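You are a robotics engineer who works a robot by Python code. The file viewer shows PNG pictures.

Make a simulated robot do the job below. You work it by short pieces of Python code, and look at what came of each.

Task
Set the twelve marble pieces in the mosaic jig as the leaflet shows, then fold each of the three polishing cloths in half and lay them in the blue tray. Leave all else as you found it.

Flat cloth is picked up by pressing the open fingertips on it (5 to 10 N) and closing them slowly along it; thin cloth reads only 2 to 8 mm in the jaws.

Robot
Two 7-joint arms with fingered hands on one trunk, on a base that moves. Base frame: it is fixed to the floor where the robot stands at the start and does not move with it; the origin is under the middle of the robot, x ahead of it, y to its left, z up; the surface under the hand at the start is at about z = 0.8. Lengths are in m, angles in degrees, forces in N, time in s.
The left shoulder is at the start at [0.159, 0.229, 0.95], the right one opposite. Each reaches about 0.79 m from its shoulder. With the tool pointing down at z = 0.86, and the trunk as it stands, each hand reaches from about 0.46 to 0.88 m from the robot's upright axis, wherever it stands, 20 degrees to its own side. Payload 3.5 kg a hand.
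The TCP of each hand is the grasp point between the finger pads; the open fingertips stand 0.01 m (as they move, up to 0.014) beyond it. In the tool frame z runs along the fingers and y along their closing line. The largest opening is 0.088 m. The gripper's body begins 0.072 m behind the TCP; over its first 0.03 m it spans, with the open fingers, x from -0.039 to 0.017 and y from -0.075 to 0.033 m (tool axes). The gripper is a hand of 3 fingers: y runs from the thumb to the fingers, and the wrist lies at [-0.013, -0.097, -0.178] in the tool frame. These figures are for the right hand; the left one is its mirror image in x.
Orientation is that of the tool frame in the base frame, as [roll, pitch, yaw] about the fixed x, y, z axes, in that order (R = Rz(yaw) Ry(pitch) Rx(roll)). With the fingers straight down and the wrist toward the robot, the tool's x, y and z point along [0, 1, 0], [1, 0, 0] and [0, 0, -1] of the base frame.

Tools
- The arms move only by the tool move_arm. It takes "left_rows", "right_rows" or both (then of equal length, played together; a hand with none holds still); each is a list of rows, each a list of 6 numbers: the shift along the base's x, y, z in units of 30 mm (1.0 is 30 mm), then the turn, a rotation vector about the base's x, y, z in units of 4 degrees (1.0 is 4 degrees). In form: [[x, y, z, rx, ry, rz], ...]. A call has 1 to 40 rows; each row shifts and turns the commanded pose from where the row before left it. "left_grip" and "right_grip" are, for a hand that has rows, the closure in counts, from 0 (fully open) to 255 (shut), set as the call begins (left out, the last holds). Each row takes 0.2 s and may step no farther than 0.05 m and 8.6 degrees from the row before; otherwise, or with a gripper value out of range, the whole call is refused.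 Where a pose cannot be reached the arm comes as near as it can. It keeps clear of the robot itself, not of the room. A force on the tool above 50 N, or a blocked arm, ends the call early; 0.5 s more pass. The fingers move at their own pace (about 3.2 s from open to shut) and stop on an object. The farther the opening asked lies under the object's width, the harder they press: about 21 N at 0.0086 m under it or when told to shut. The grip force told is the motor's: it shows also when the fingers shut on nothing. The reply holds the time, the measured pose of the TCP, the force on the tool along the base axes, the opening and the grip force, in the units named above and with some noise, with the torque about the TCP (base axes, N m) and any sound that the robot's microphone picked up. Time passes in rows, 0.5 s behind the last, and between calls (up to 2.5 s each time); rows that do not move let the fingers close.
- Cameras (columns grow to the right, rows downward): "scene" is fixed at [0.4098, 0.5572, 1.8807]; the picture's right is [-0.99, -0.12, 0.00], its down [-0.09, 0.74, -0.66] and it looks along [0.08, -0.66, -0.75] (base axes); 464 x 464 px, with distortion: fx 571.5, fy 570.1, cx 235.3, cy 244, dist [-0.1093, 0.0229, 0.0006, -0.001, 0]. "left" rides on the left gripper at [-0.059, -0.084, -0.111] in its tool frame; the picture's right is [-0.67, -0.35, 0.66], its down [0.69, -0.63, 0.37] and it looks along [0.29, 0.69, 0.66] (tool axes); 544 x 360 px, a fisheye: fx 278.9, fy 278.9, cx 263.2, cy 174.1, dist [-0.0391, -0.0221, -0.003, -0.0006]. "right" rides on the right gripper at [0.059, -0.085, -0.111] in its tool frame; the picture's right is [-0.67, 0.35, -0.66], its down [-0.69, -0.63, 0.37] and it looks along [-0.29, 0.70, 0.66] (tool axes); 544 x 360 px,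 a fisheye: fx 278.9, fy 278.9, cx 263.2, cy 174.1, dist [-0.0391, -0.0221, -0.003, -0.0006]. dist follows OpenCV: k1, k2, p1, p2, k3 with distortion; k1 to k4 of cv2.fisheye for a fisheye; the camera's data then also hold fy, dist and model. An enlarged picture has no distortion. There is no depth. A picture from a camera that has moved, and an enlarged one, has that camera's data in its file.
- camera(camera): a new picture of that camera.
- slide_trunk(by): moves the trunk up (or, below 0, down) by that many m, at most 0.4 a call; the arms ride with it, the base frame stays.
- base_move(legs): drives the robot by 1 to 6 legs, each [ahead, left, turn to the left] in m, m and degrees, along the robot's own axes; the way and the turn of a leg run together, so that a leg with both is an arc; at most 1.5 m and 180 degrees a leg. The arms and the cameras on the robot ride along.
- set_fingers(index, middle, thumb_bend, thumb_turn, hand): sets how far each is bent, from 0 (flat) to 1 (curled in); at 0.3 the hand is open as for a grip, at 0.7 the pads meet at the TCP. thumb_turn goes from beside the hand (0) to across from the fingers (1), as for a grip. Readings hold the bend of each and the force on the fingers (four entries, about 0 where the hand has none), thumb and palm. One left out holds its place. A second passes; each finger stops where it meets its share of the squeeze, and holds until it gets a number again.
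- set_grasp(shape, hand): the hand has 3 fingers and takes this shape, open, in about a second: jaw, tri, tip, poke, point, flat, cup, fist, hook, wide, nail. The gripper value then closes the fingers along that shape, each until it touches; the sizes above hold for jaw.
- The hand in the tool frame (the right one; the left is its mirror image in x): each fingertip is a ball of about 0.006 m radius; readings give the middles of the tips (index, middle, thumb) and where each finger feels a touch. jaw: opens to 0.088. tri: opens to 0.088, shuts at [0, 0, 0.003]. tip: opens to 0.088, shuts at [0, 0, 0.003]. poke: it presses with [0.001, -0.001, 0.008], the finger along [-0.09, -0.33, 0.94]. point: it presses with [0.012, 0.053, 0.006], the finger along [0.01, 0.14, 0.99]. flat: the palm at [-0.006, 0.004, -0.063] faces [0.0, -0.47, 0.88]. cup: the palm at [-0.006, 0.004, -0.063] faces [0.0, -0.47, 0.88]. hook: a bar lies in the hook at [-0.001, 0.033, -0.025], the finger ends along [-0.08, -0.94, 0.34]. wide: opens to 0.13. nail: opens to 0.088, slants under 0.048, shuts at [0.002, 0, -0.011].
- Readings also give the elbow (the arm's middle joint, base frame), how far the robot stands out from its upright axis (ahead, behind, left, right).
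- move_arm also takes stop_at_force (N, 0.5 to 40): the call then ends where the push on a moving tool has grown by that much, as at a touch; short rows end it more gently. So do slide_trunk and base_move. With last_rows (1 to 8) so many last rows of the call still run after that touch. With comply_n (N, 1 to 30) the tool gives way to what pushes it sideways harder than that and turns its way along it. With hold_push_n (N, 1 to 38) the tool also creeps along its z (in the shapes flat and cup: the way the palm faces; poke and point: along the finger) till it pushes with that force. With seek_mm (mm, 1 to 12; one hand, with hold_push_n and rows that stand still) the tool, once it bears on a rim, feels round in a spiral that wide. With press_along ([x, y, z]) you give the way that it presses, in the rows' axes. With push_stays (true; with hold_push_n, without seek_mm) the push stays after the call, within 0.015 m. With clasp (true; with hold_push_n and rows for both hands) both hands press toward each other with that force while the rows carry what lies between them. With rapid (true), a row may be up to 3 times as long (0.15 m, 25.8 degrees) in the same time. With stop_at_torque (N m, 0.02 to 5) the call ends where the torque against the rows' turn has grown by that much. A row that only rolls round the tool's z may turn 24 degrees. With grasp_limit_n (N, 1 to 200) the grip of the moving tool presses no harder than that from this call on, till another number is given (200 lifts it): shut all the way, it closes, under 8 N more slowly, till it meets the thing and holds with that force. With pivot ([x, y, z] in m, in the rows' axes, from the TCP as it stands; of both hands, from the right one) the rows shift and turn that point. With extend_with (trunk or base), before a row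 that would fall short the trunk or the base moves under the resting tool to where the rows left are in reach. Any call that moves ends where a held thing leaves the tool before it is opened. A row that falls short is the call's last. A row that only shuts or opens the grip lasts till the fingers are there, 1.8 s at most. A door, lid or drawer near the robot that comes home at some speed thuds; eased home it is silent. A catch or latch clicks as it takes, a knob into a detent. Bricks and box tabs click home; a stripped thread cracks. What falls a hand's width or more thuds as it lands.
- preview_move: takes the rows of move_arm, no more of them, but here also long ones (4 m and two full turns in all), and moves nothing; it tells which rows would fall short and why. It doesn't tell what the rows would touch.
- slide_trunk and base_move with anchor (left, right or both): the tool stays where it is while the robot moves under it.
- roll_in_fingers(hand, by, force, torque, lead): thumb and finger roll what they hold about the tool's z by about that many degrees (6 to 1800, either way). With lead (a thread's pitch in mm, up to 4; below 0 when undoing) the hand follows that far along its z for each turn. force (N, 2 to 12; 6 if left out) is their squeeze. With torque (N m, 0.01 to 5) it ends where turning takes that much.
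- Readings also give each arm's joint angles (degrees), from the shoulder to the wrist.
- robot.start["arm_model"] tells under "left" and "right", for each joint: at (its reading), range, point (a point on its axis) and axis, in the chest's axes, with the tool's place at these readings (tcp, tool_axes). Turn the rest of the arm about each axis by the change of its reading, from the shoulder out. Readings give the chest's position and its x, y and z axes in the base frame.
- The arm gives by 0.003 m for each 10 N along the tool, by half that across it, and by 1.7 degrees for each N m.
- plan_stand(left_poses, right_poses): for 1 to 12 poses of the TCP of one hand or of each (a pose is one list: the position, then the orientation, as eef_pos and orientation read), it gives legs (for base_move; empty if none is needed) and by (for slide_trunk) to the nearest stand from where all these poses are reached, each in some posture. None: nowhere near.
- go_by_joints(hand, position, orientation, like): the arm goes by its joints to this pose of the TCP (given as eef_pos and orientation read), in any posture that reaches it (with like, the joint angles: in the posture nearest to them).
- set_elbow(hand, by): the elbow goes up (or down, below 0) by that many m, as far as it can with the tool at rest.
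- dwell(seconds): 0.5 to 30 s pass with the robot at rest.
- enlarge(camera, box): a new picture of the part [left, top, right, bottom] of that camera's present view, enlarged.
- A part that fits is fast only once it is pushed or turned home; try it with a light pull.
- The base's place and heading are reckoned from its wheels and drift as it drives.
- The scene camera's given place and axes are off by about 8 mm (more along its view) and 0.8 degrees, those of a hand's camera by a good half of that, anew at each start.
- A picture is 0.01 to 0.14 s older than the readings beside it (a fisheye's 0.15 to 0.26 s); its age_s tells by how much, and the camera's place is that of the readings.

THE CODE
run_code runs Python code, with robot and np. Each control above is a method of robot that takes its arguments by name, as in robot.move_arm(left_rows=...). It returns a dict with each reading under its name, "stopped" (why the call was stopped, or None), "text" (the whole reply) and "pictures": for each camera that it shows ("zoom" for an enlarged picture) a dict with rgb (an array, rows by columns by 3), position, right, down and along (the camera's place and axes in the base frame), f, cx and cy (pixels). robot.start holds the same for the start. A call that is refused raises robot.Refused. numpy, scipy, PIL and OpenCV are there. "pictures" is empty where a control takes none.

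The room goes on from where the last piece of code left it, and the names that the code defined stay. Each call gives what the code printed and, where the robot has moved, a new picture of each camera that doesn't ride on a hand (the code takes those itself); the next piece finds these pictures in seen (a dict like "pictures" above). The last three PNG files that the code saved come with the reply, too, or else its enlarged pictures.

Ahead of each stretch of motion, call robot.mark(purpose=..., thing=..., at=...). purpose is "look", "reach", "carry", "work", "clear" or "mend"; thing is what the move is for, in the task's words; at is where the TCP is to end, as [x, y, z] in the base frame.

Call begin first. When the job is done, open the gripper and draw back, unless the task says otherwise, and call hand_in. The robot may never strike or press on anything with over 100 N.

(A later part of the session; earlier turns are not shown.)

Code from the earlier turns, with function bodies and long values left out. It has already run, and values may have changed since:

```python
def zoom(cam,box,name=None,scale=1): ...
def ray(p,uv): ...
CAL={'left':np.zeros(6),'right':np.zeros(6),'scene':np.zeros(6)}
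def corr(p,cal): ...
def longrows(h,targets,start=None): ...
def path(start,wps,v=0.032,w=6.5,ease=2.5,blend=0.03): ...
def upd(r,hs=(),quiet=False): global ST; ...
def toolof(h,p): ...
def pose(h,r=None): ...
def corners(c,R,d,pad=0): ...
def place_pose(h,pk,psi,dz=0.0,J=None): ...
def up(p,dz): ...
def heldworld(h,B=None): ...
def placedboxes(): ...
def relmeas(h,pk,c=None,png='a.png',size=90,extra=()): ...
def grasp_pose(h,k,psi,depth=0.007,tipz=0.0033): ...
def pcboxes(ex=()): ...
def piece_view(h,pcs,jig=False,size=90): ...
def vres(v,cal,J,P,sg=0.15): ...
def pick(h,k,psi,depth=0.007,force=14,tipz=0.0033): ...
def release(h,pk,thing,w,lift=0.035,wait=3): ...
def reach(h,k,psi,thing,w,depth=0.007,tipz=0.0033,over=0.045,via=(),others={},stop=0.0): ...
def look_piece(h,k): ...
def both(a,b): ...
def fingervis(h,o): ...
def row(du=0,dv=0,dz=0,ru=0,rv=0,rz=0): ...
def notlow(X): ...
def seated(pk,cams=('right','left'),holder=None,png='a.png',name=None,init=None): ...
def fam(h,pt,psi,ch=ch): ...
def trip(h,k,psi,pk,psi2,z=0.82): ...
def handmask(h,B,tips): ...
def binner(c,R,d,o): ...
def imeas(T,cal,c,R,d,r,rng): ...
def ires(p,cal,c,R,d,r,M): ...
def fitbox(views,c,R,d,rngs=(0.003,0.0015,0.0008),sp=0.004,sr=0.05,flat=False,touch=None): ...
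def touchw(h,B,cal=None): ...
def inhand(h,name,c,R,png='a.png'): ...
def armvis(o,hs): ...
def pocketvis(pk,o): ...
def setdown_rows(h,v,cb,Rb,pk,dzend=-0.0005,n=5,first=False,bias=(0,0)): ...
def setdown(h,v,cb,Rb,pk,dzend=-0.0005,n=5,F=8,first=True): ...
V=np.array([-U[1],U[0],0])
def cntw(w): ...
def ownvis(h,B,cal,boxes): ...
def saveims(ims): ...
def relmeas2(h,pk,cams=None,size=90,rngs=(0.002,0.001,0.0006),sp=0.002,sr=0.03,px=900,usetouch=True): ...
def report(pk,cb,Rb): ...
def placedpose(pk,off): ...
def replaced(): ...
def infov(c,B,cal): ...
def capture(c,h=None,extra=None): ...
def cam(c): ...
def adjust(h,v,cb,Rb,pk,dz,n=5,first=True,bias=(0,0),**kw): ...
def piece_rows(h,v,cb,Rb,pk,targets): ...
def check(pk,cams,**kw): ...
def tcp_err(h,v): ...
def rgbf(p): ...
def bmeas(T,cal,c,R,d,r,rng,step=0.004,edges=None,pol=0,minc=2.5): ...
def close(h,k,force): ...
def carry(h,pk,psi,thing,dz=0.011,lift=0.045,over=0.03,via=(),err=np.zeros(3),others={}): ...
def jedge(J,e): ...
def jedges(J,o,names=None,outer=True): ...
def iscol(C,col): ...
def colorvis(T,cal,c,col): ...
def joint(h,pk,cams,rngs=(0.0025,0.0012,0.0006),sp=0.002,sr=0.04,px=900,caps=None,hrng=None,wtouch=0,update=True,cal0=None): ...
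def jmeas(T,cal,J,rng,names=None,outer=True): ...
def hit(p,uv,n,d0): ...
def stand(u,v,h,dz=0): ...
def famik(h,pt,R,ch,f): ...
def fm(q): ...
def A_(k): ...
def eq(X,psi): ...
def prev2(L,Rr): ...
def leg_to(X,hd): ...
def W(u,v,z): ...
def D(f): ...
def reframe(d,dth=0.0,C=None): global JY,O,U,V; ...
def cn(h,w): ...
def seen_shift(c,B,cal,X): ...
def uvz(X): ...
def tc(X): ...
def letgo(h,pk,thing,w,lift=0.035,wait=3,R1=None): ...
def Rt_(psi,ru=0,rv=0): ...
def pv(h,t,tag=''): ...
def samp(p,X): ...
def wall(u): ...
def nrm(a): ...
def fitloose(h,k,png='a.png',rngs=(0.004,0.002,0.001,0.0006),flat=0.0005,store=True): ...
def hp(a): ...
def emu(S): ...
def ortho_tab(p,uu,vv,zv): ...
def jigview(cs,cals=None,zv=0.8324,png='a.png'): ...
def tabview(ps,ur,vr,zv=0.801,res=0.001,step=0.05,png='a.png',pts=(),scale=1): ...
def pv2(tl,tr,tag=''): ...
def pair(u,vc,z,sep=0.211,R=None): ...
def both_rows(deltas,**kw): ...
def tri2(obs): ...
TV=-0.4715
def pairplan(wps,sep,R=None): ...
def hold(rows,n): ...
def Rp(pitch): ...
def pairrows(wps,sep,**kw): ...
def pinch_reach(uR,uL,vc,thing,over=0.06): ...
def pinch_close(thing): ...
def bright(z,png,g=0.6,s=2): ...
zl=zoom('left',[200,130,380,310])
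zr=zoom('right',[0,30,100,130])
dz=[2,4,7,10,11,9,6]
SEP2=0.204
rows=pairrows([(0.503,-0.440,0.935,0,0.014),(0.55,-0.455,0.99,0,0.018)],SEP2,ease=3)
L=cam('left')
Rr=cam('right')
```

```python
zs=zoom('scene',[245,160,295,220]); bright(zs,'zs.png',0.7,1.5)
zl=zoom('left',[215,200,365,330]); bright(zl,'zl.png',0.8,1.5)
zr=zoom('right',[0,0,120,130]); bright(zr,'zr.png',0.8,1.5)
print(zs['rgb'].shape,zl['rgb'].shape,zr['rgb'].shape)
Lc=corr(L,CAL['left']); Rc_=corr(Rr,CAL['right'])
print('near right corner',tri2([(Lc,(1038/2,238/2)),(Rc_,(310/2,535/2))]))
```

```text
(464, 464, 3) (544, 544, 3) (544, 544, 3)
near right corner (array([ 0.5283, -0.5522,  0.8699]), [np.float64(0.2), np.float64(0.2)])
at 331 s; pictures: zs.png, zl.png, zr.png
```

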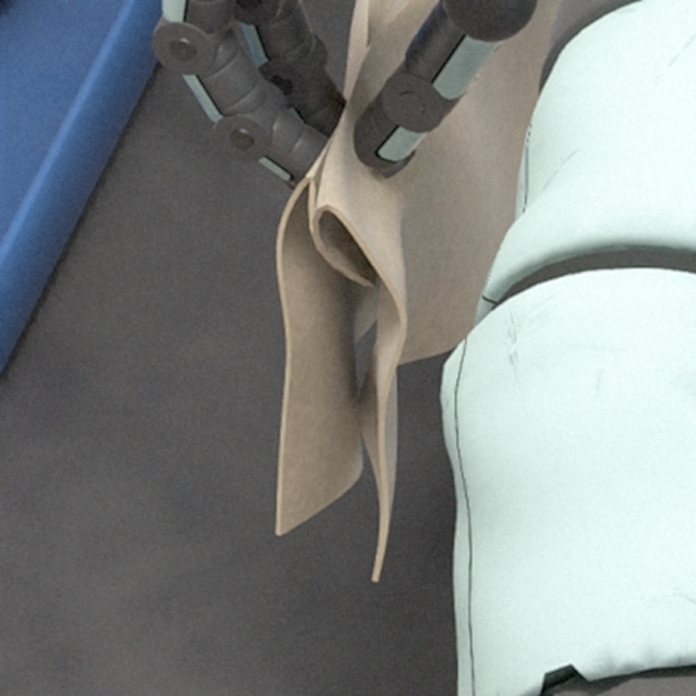

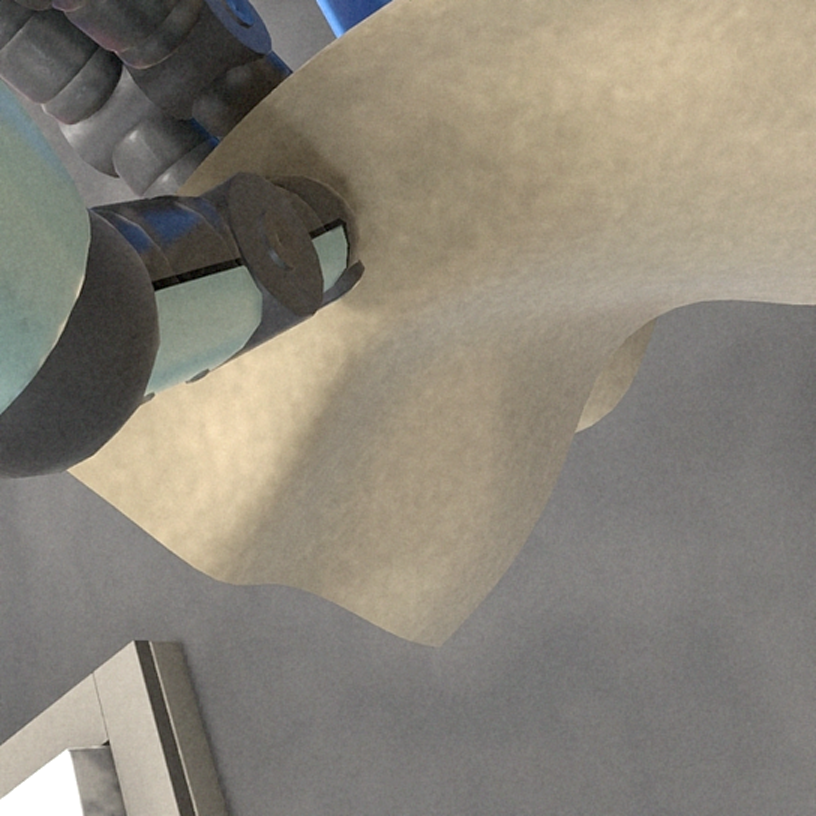

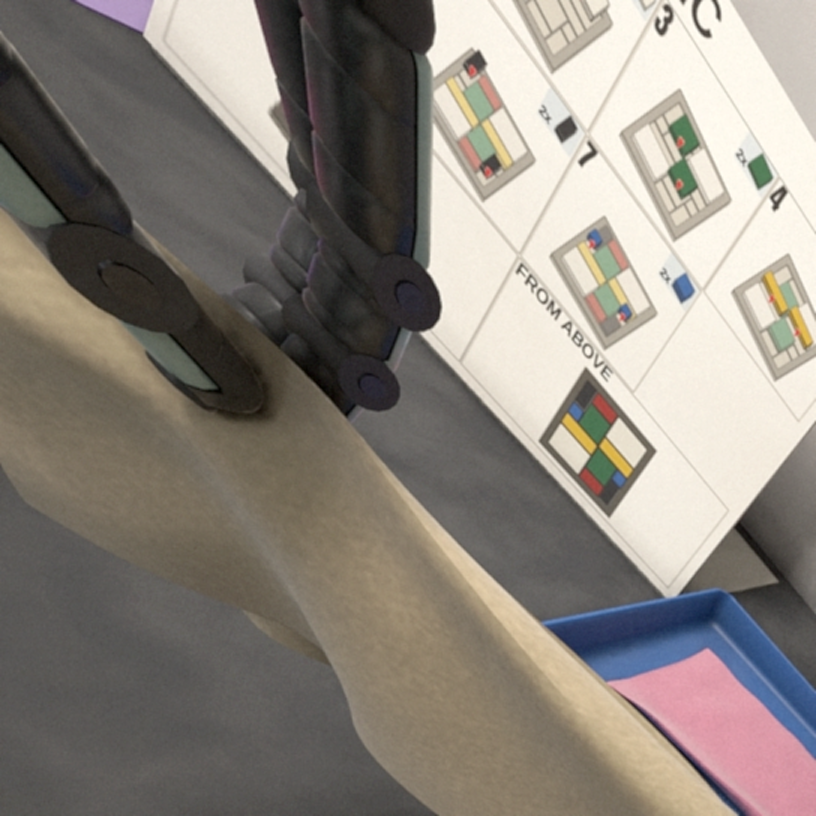

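```python
zsc=corr(zs,CAL['scene']); zlc=corr(zl,CAL['left']); zrc=corr(zr,CAL['right'])
print('near-left',tri2([(zsc,(375/1.5,582/1.5)),(zlc,(437/1.5,645/1.5))]))
print('near-left',tri2([(zrc,(22/1.5,497/1.5)),(zlc,(437/1.5,645/1.5))]))
def at_v(p,uv,v_):
    o=np.array(p['position']); d=ray(p,np.array([uv],float))[0]; t=(v_-tc(o)[1])/(d@V); return tc(o+t*d).round(4)
for nm,uv in dict(farleft=(278,535),apex1=(308,178),apex2=(330,207),valley=(372,285),nearleft=(375,582)).items():
    print(nm,[at_v(zsc,np.array(uv)/1.5,v_) for v_ in (-0.315,-0.325,-0.335)])
print(np.array(CAL['scene']).round(4))
```

```text
near-left (array([ 0.526 , -0.3039,  0.9121]), [np.float64(0.5), np.float64(0.5)])
near-left (array([ 0.5261, -0.3042,  0.9127]), [np.float64(0.3), np.float64(0.3)])
farleft [array([ 0.5501, -0.315 ,  0.9074]), array([ 0.5529, -0.325 ,  0.8971]), array([ 0.5558, -0.335 ,  0.8867])]
apex1 [array([ 0.5471, -0.315 ,  1.0085]), array([ 0.5498, -0.325 ,  0.9993]), array([ 0.5526, -0.335 ,  0.99  ])]
apex2 [array([ 0.5422, -0.315 ,  1.0022]), array([ 0.545 , -0.325 ,  0.9929]), array([ 0.5477, -0.335 ,  0.9836])]
valley [array([ 0.5327, -0.315 ,  0.9839]), array([ 0.5353, -0.325 ,  0.9744]), array([ 0.5379, -0.335 ,  0.9649])]
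nearleft [array([ 0.5284, -0.315 ,  0.9004]), array([ 0.531, -0.325,  0.89 ]), array([ 0.5336, -0.335 ,  0.8796])]
[ 0.001  -0.0054 -0.0053  0.001   0.0026 -0.0084]
at 331 s; pictures: none, as the robot has not moved
```

```python
for uu,pt in ((0.834,12),(0.842,14),(0.848,16),(0.852,20)):
    rows=pairrows([(0.73,TV,0.994,pt*0.66,0.024),(uu,TV,0.958,pt,0.02),(uu-0.005,TV,0.94,pt,0.02)],SEP2,ease=3.5)
    print(uu,pt,robot.preview_move(**rows)['text'][:260].replace('\n',' | '))
Lc=corr(cam('left'),CAL['left']); Rc_=corr(cam('right'),CAL['right']); Sc=corr(cam('scene'),CAL['scene'])
tabview([Lc,Rc_,Sc],(0.63,0.9),(-0.66,-0.28),0.808,png='t.png',scale=1.2)
```

```text
0.834 12 every row is in reach | left fingertips at the last pose, as now bent (base frame): [[0.731, -0.549, 0.938], [0.734, -0.536, 0.938], [0.719, -0.543, 0.937]] | right fingertips at the last pose, as now bent (base frame): [[0.686, -0.742, 0.938], [0.687, -0.754, 0.9
0.842 14 every row is in reach | left fingertips at the last pose, as now bent (base frame): [[0.739, -0.55, 0.938], [0.742, -0.538, 0.938], [0.727, -0.545, 0.937]] | right fingertips at the last pose, as now bent (base frame): [[0.694, -0.744, 0.938], [0.695, -0.756, 0.94
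0.848 16 every row is in reach | left fingertips at the last pose, as now bent (base frame): [[0.744, -0.552, 0.939], [0.747, -0.539, 0.939], [0.732, -0.546, 0.937]] | right fingertips at the last pose, as now bent (base frame): [[0.7, -0.745, 0.939], [0.701, -0.757, 0.941
0.852 20 every row is in reach | left fingertips at the last pose, as now bent (base frame): [[0.749, -0.552, 0.939], [0.752, -0.54, 0.939], [0.737, -0.547, 0.937]] | right fingertips at the last pose, as now bent (base frame): [[0.704, -0.746, 0.939], [0.705, -0.758, 0.94
at 331 s; pictures: scene, t.png
```

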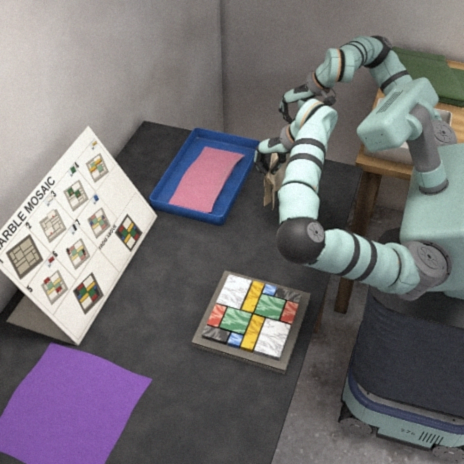

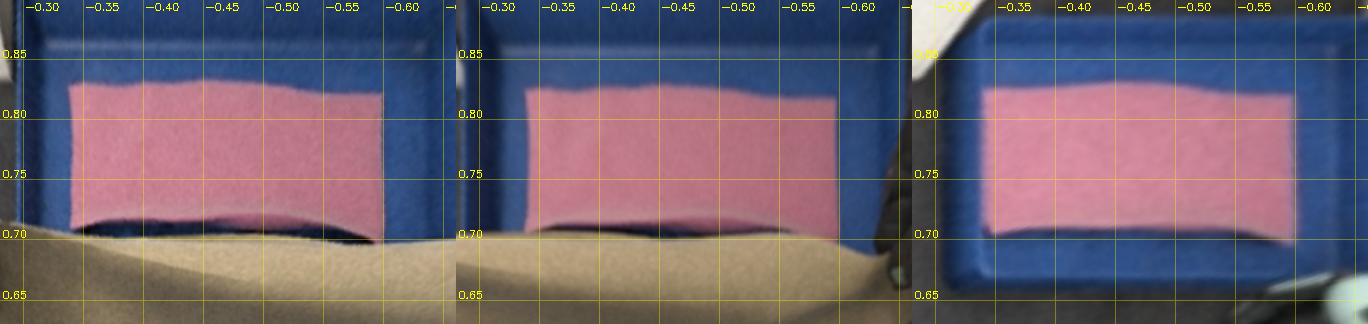

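```python
TV2=-0.4705
rows=pairrows([(0.73,TV2,0.994,9,0.024),(0.842,TV2,0.958,14,0.02)],SEP2,ease=3.5)
robot.mark(purpose='carry',thing='tan polishing cloth to the blue tray',at=W(0.722,TV2-SEP2/2,0.829).tolist())
r=upd(robot.move_arm(**rows),['left','right'])
print(tc(pose('left')[0]),tc(pose('right')[0]))
L=cam('left'); Rr=cam('right'); bright(L,'l.png',0.7,2); bright(Rr,'r.png',0.7,2)
z=zoom('scene',[140,95,280,235],'s.png',1.8)
```

```text
t 335.2 stopped None chest [0.026, -0.446, 0.9352] [-0.041, 0.414]
  left [0.7379, -0.5448, 0.9582] [165.9, -0.2, 77.4] F [-1.5, -0.7, -2.2] w 0.0062 gf 15.1 ff [0.1, 0.0, 0.0, 0.0, 0.1, 0.0] 
    q [127.5, 32.2, -64.7, 43.7, 80.9, -81.9, 64.8] tips [[-0.0045, 0.0065, 0.0027], [0.0089, 0.0071, 0.0027], [-0.0007, -0.0062, 0.0011]]
  right [0.6931, -0.7447, 0.9586] [166.0, 0.1, 77.4] F [2.9, 0.9, 0.3] w 0.0057 gf 14.8 ff [0.0, 0.0, 0.0, 0.0, 0.0, 0.0] 
    q [119.3, 44.0, -53.5, 54.9, 78.7, -86.3, 60.8] tips [[0.003, 0.0059, 0.0028], [-0.0086, 0.01, 0.0014], [-0.0017, -0.0033, 0.0007]]
   left joints allow a turn about the tool's z of : [40.0, -30.0]
   right joints allow a turn about the tool's z of : [50.0, -50.0]
[ 0.84246725 -0.36722232  0.95829918] [ 0.84281333 -0.57179014  0.95849813]
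at 336 s; pictures: scene, l.png, r.png, s.png
```

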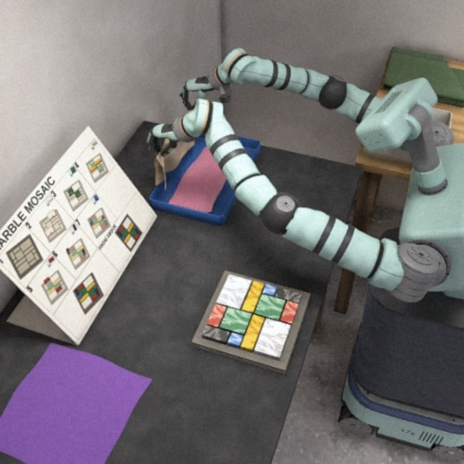

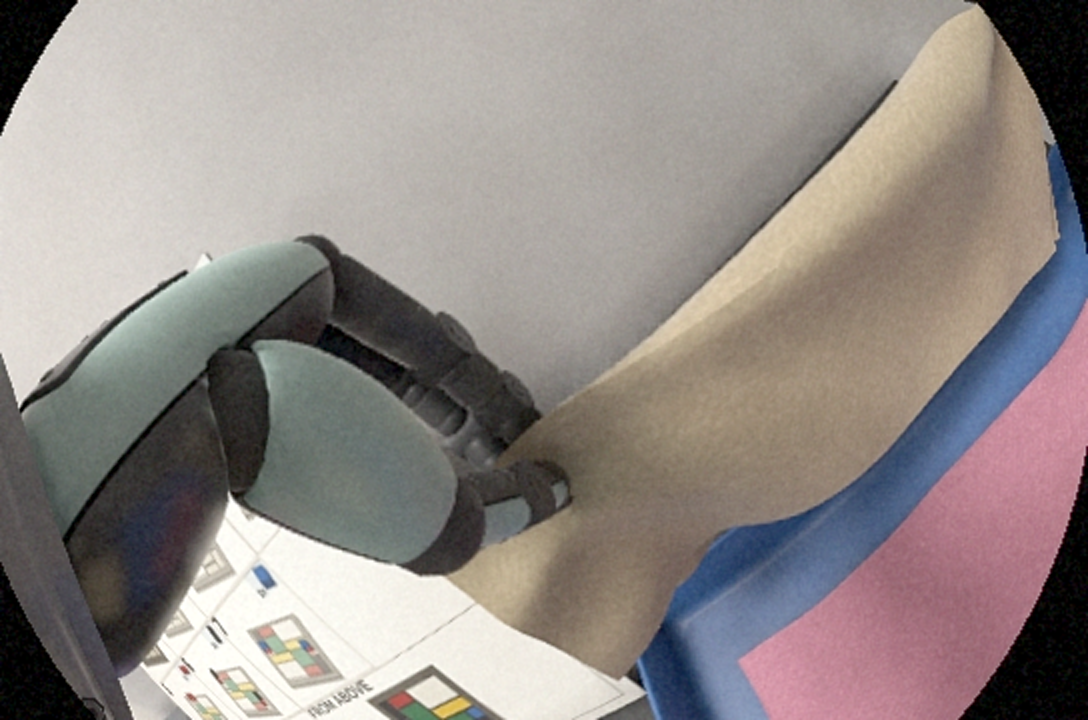

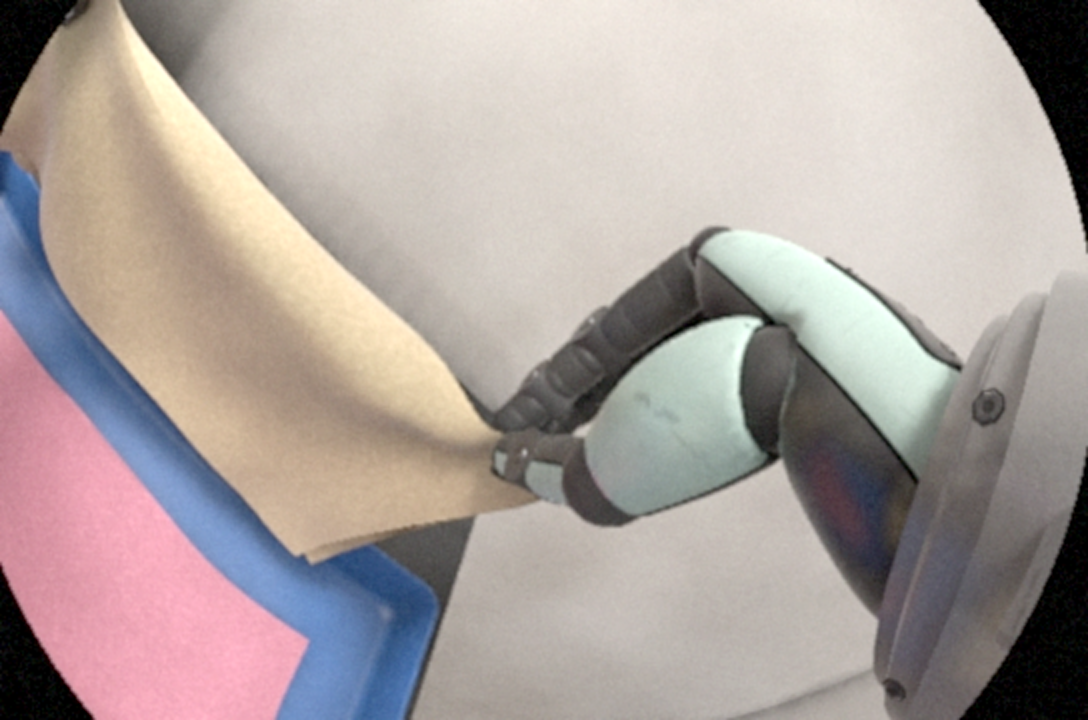

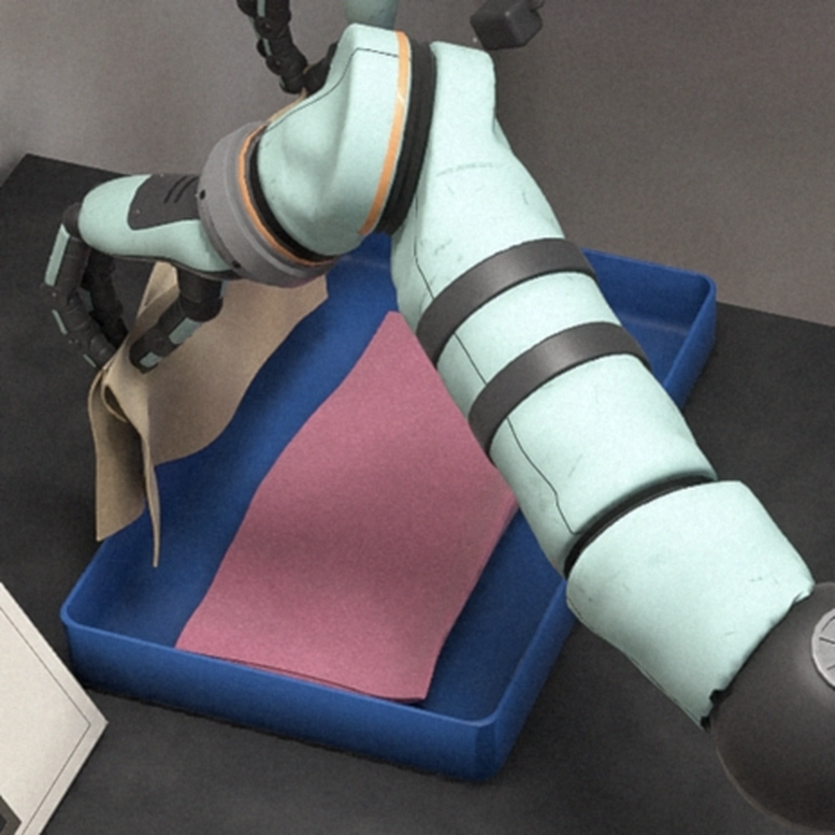

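```python
Lc=corr(L,CAL['left']); Rc_=corr(Rr,CAL['right']); zc=corr(z,CAL['scene'])
print('near right',tri2([(Lc,(1055/2,250/2)),(Rc_,(297/2,556/2))]))
print('far right',tri2([(Lc,(1060/2,238/2)),(Rc_,(312/2,565/2))]))
print('near left',tri2([(Lc,(620/2,680/2)),(zc,(156/1.8,568/1.8))]))
for v_ in (-0.315,-0.325,-0.335): print('far left',at_v(zc,np.array((98,541))/1.8,v_))
for uv in [(160,465),(205,450),(235,420),(250,385),(290,340)]:
    print(uv,[at_v(zc,np.array(uv)/1.8,v_) for v_ in (-0.40,-0.45,-0.5)])
```

```text
near right (array([ 0.8392, -0.5668,  0.8343]), [np.float64(0.0), np.float64(0.0)])
far right (array([ 0.839 , -0.5739,  0.836 ]), [np.float64(0.2), np.float64(0.2)])
near left (array([ 0.8172, -0.3192,  0.8764]), [np.float64(0.2), np.float64(0.2)])
far left [ 0.8417 -0.315   0.8889]
far left [ 0.8476 -0.325   0.8784]
far left [ 0.8535 -0.335   0.8679]
(160, 465) [array([ 0.8532, -0.4   ,  0.8585]), array([ 0.8808, -0.45  ,  0.8089]), array([ 0.9083, -0.5   ,  0.7592])]
(205, 450) [array([ 0.8292, -0.4   ,  0.8744]), array([ 0.8556, -0.45  ,  0.8255]), array([ 0.882 , -0.5   ,  0.7767])]
(235, 420) [array([ 0.8124, -0.4   ,  0.8969]), array([ 0.838 , -0.45  ,  0.8491]), array([ 0.8635, -0.5   ,  0.8013])]
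(250, 385) [array([ 0.8031, -0.4   ,  0.9197]), array([ 0.8283, -0.45  ,  0.873 ]), array([ 0.8534, -0.5   ,  0.8263])]
(290, 340) [array([ 0.7817, -0.4   ,  0.9508]), array([ 0.8058, -0.45  ,  0.9056]), array([ 0.8299, -0.5   ,  0.8604])]
at 336 s; pictures: none, as the robot has not moved
```

```python
def duo(wL,wR,steps,ease=2.5):
    """per-hand waypoints (u,v,z,pitch), one timing"""
    (pl,Rl),(pr,Rr)=pose('left'),pose('right')
    PL=[pl]+[W(*w[:3]) for w in wL]; PR=[pr]+[W(*w[:3]) for w in wR]
    RL=[Rl]+[Rp(w[3]) for w in wL]; RR=[Rr]+[Rp(w[3]) for w in wR]
    d=[max(np.linalg.norm(PL[i+1]-PL[i]),np.linalg.norm(PR[i+1]-PR[i]))/steps[i] for i in range(len(wL))]
    out={}
    for h,P,Rs in (('left',PL,RL),('right',PR,RR)):
        wps=[(P[i+1],Rs[i+1],max(np.linalg.norm(P[i+1]-P[i]),1e-6)/d[i]) for i in range(len(d))]
        out[h+'_rows']=longrows(h,path((P[0],Rs[0]),wps,ease=ease,w=50))
    assert len(out['left_rows'])==len(out['right_rows'])
    return out
vl,vr=-0.3685,-0.5725
wL=[(0.838,vl-0.002,0.897,14),(0.783,vl-0.001,0.860,11),(0.720,vl,0.830,6)]
wR=[(0.835,vr+0.001,0.932,14),(0.775,vr+0.001,0.882,11),(0.716,vr,0.829,6)]
rows=hold(duo(wL,wR,[0.014,0.013,0.013]),1)
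t=robot.preview_move(**rows)['text']; print(len(rows['left_rows']),t[:200])
if 'fall short' not in t:
    r=upd(robot.move_arm(**rows),['left','right'])
    print(tc(pose('left')[0]),tc(pose('right')[0]))
    L=cam('left'); Rr=cam('right'); bright(L,'l.png',0.7,2); bright(Rr,'r.png',0.7,2)
    z=zoom('scene',[140,110,270,240],'s.png',1.8)
```

```text
21 every row is in reach
left fingertips at the last pose, as now bent (base frame): [[0.624, -0.525, 0.827], [0.627, -0.513, 0.827], [0.612, -0.519, 0.828]]
right fingertips at the last pose, as now ben
t 340.2 stopped None chest [0.0258, -0.4459, 0.9346] [-0.041, 0.414]
  left [0.6171, -0.5189, 0.8292] [173.6, 0.2, 77.5] F [0.0, 0.2, -2.2] w 0.0062 gf 14.9 ff [0.1, 0.1, 0.0, 0.1, 0.1, 0.0] 
    q [114.4, 48.8, -70.0, 92.4, 84.1, -95.4, 100.0] tips [[-0.0045, 0.0065, 0.0027], [0.0089, 0.0071, 0.0027], [-0.0007, -0.0062, 0.0011]]
  right [0.5687, -0.7178, 0.8287] [173.6, 0.2, 77.5] F [2.3, 0.6, 0.3] w 0.0059 gf 14.9 ff [0.0, 0.0, 0.0, 0.1, 0.0, 0.0] 
    q [101.6, 60.6, -56.0, 100.4, 83.3, -97.6, 91.3] tips [[0.003, 0.0059, 0.0028], [-0.0086, 0.01, 0.0014], [-0.0017, -0.0033, 0.0007]]
   left joints allow a turn about the tool's z of : [120.0, -90.0]
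   right joints allow a turn about the tool's z of : [100.0, -130.0]
[ 0.71898663 -0.36834196  0.82926465] [ 0.71544712 -0.57276145  0.82846443]
at 340 s; pictures: scene, l.png, r.png, s.png
```

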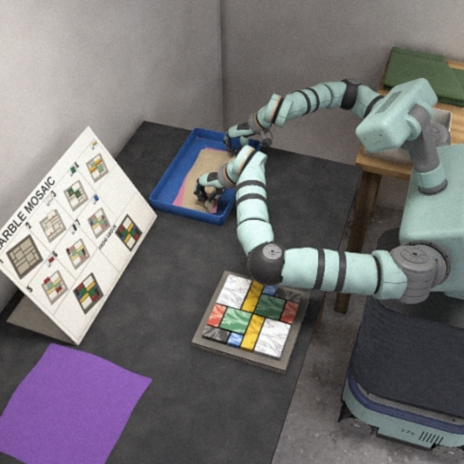

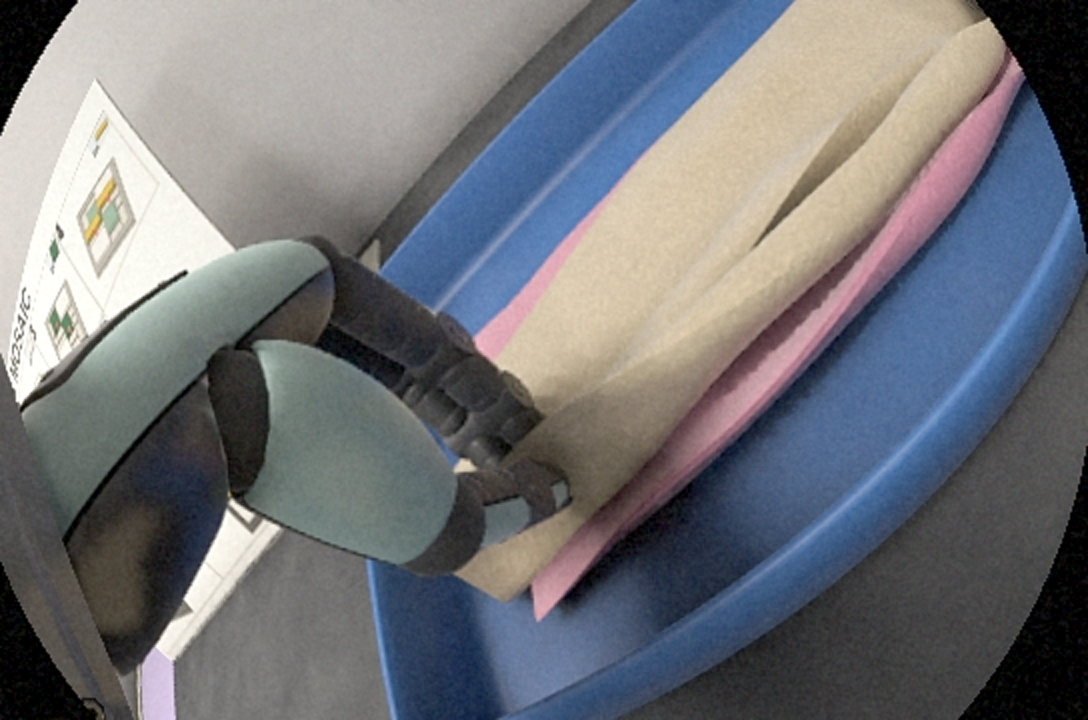

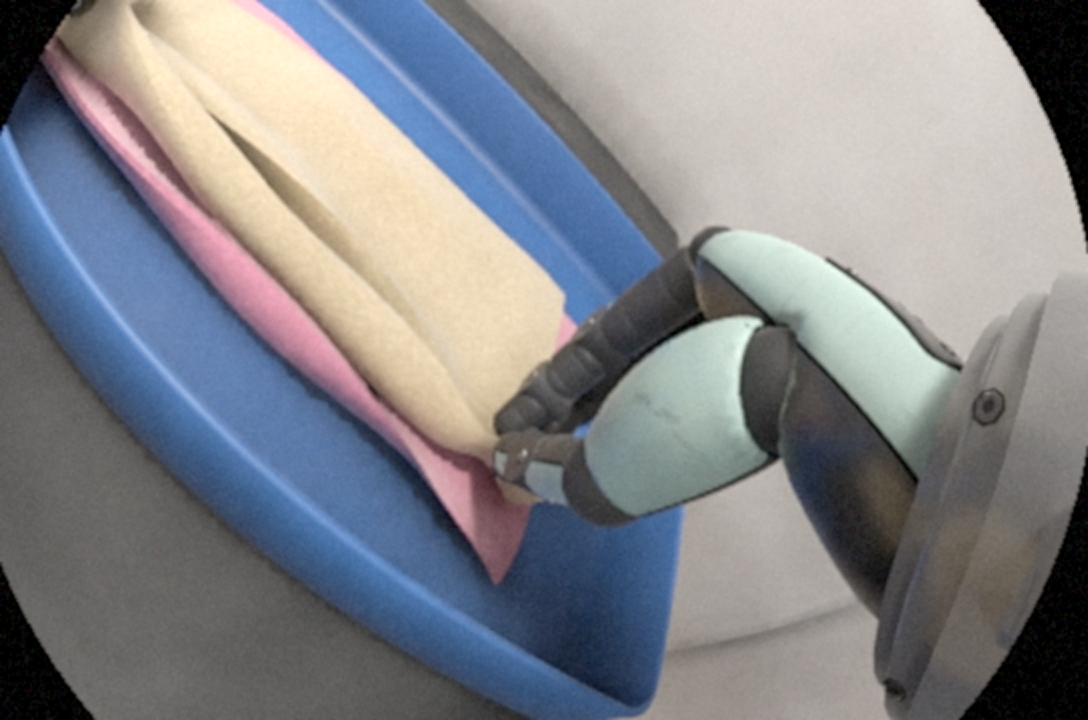

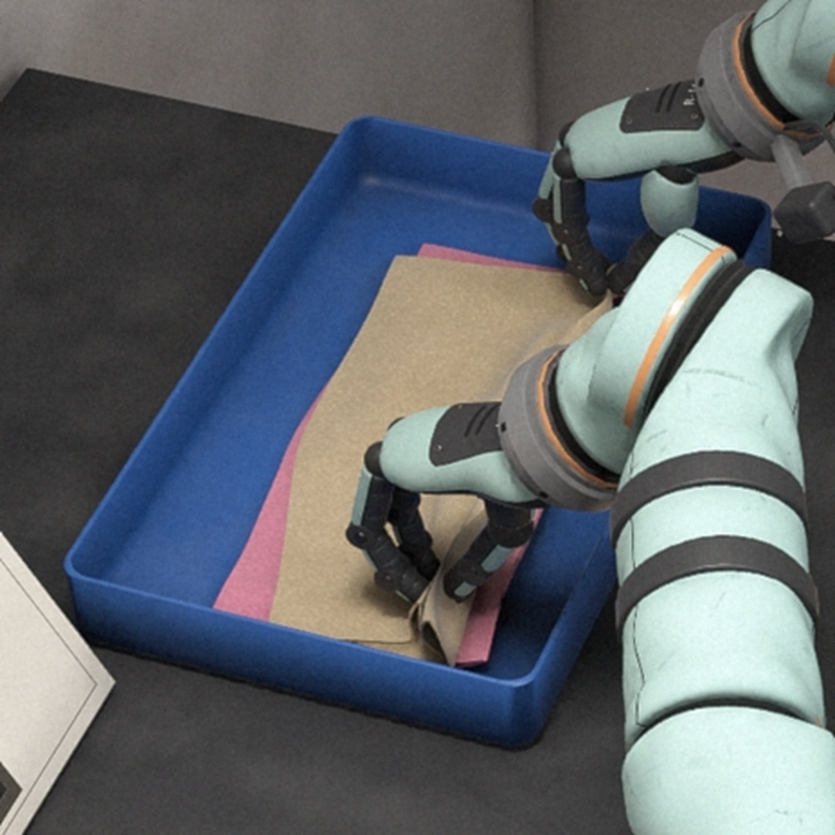

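```python
Lc=corr(L,CAL['left']); Rc_=corr(Rr,CAL['right']); zc=corr(z,CAL['scene'])
tabview([Lc,Rc_,zc],(0.65,0.88),(-0.65,-0.29),0.811,png='t.png',scale=1.4)
zs=zoom('scene',[185,185,230,230]); bright(zs,'zs.png',0.7,1.6)
zl=zoom('left',[300,0,520,220]); bright(zl,'zl.png',0.9,1.6)
```

```text
at 340 s; pictures: t.png, zs.png, zl.png
```

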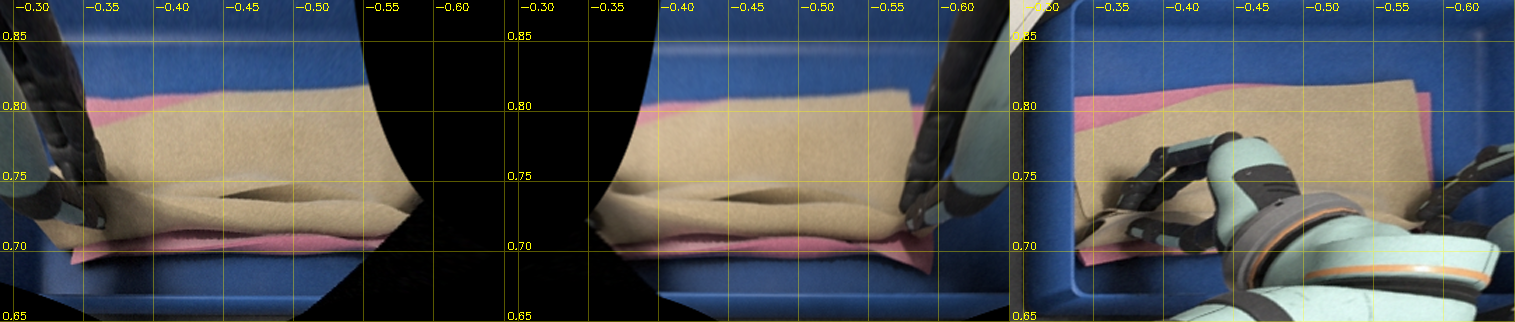

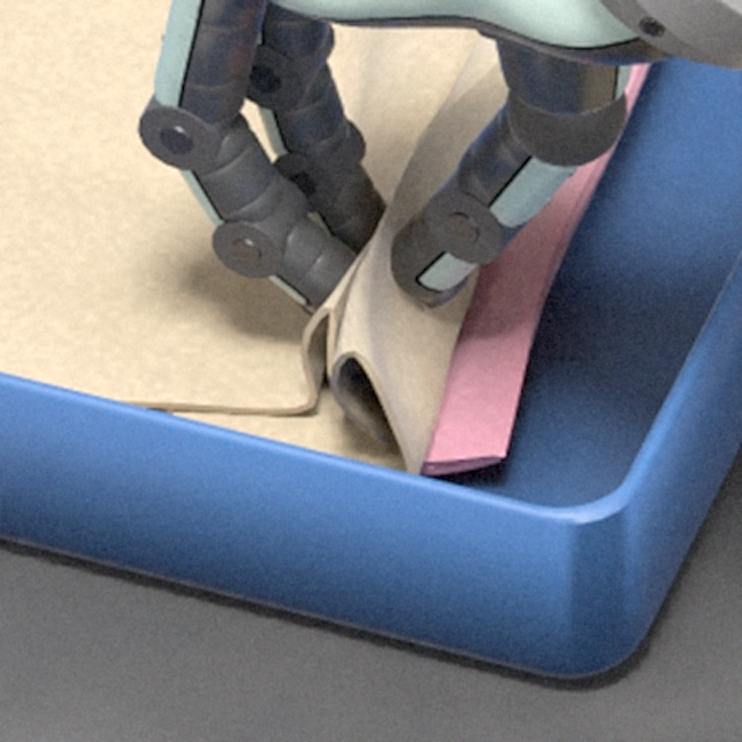

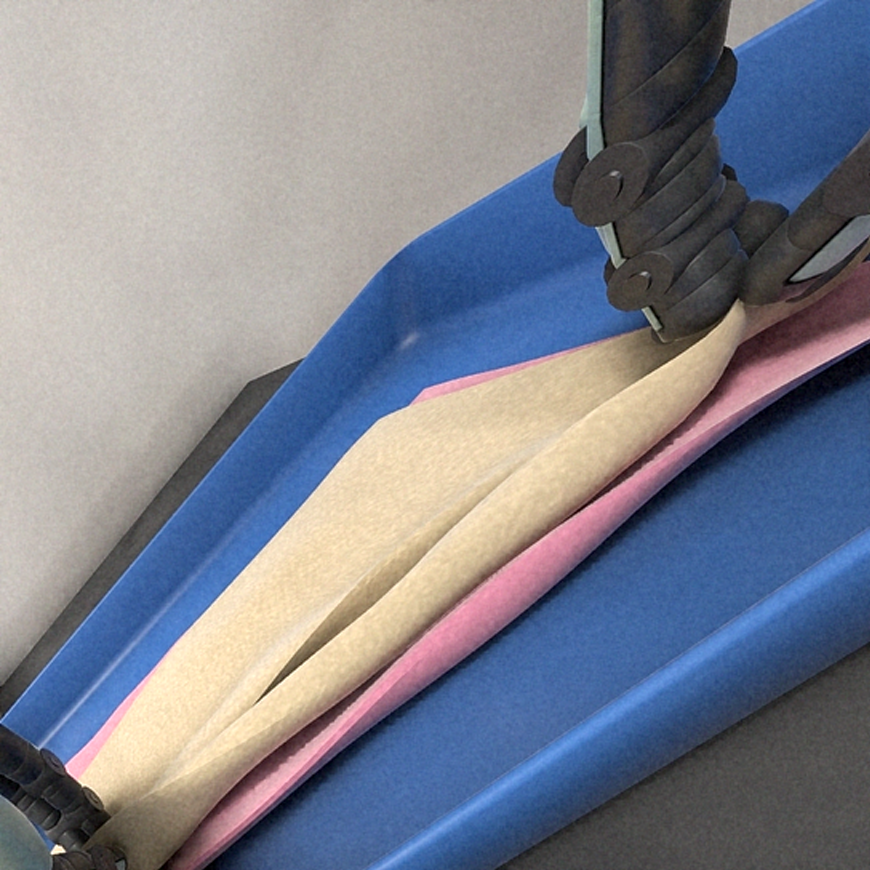

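```python
robot.mark(purpose='clear',thing='tan polishing cloth',at=W(0.70,-0.572,0.90).tolist())
rl=[row(-3,0,-1),row(-4,0,-1),row(-4,0,0),row(-1,0,0),[0]*6,[0]*6]+[row(0,0,d) for d in (3,7,12,16,16,11,5)]
rr=[row(-2,0,-1),row(-3,0,-1),row(-2.5,0,0),row(-0.5,0,0),[0]*6,[0]*6]+[row(0,0,d) for d in (3,7,12,16,16,11,5)]
r=upd(robot.move_arm(left_rows=rl,right_rows=rr,left_grip=cn('left',0.03),right_grip=cn('right',0.03)),['left','right'])
print(tc(pose('left')[0]),tc(pose('right')[0]))
L=cam('left'); Rr=cam('right'); bright(L,'l.png',0.7,2); bright(Rr,'r.png',0.7,2)
z=zoom('scene',[150,130,255,235],'s.png',1.8)
```

```text
t 343.6 stopped None chest [0.0257, -0.4459, 0.9346] [-0.041, 0.414]
  left [0.6056, -0.5169, 0.8969] [173.6, 0.2, 77.5] F [0.0, 2.1, -2.1] w 0.03 gf 0.0 ff [0.0, 0.1, 0.1, 0.0, 0.0, 0.1] 
    q [121.3, 50.0, -67.7, 91.3, 93.6, -102.0, 99.8] tips [[-0.005, 0.0215, 0.0034], [0.0089, 0.0204, 0.0026], [-0.0001, -0.022, 0.0029]]
  right [0.5609, -0.7165, 0.8962] [173.6, 0.2, 77.5] F [1.3, -2.2, -1.4] w 0.0309 gf 0.0 ff [0.1, 0.0, 0.0, 0.0, 0.0, 0.1] 
    q [109.4, 61.7, -54.4, 98.4, 93.2, -104.7, 91.5] tips [[0.0047, 0.0204, 0.0032], [-0.0097, 0.0215, 0.0033], [0.0002, -0.0217, 0.0022]]
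   left joints allow a turn about the tool's z of : [120.0, -80.0]
   right joints allow a turn about the tool's z of : [90.0, -120.0]
[ 0.70725019 -0.36890612  0.89698525] [ 0.70753096 -0.57325671  0.89618319]
at 344 s; pictures: scene, l.png, r.png, s.png
```

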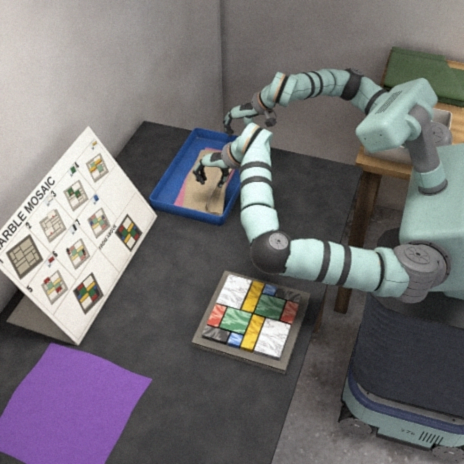

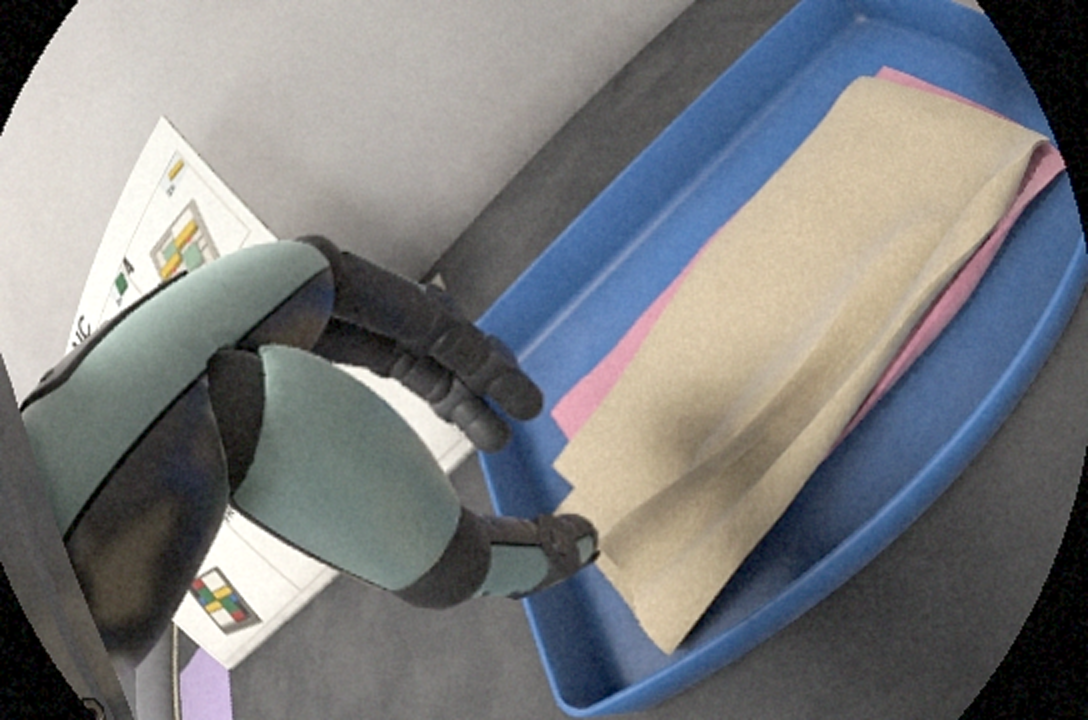

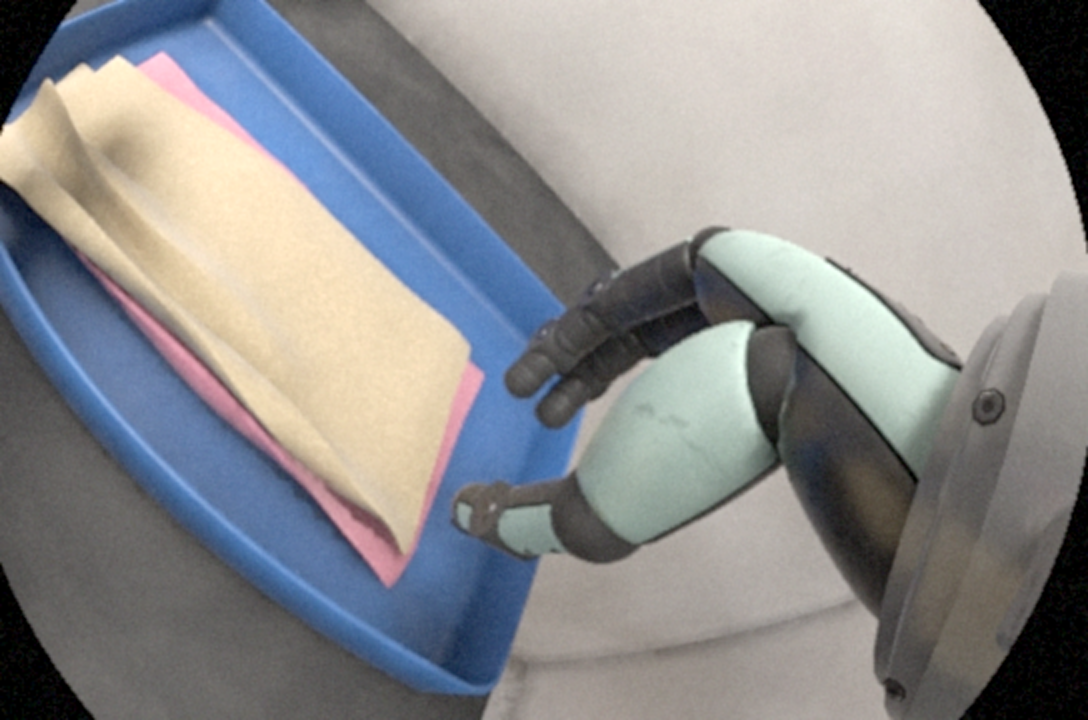

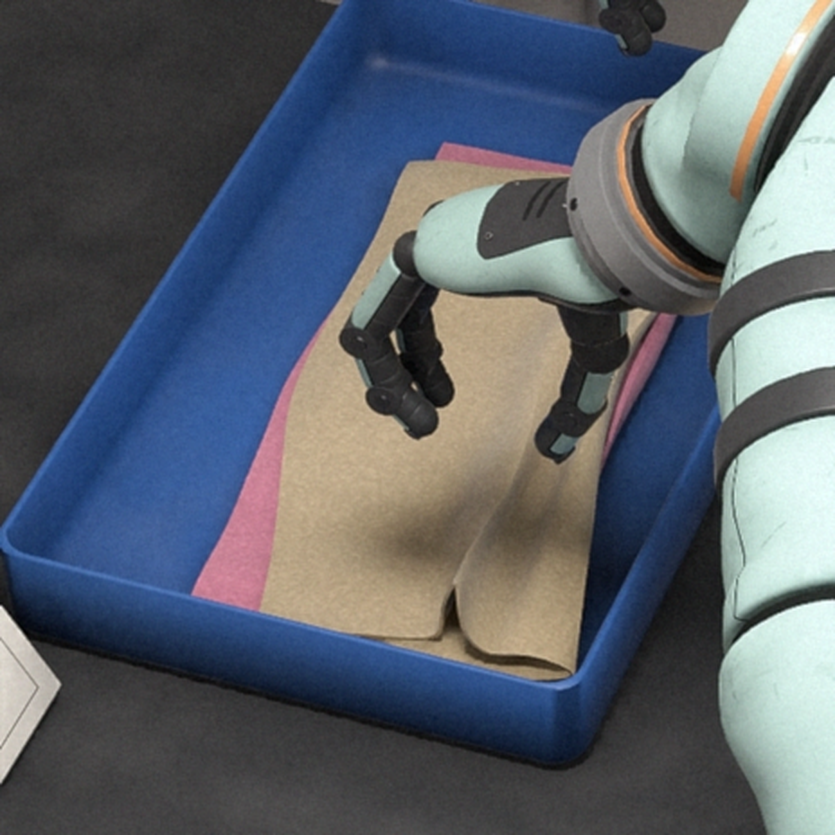

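```python
Lc=corr(L,CAL['left']); Rc_=corr(Rr,CAL['right']); zc=corr(z,CAL['scene'])
tabview([Lc,Rc_,zc],(0.65,0.88),(-0.65,-0.29),0.811,png='t.png',scale=1.4)
zl=zoom('left',[240,190,390,340]); bright(zl,'zl.png',0.9,1.6)
zr=zoom('right',[0,10,110,120]); bright(zr,'zr.png',0.9,1.6)
print('top corner',tri2([(Lc,(553/2,467/2)),(Rc_,(120/2,56/2))]))
print('low corner',tri2([(Lc,(573/2,487/2)),(Rc_,(85/2,64/2))]))
print('pleat',tri2([(zc,(456/1.8,586/1.8)),(Rc_,(48/2,80/2))]))
print('fold left',tri2([(zc,(574/1.8,676/1.8)),(Lc,(670/2,655/2))]))
print('fold right',tri2([(Lc,(1048/2,141/2)),(Rc_,(404/2,556/2))]))
print('right top corner',tri2([(Lc,(860/2,77/2)),(Rc_,(470/2,348/2))]))
```

```text
top corner (array([ 0.7848, -0.322 ,  0.8049]), [np.float64(0.1), np.float64(0.1)])
low corner (array([ 0.742 , -0.3432,  0.8327]), [np.float64(2.4), np.float64(2.4)])
pleat (array([ 0.714 , -0.3457,  0.8356]), [np.float64(0.5), np.float64(0.5)])
fold left (array([ 0.671 , -0.3403,  0.8122]), [np.float64(0.6), np.float64(0.6)])
fold right (array([ 0.7001, -0.5938,  0.8155]), [np.float64(0.8), np.float64(0.8)])
right top corner (array([ 0.8237, -0.5793,  0.8066]), [np.float64(1.1), np.float64(1.1)])
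at 344 s; pictures: t.png, zl.png, zr.png
```

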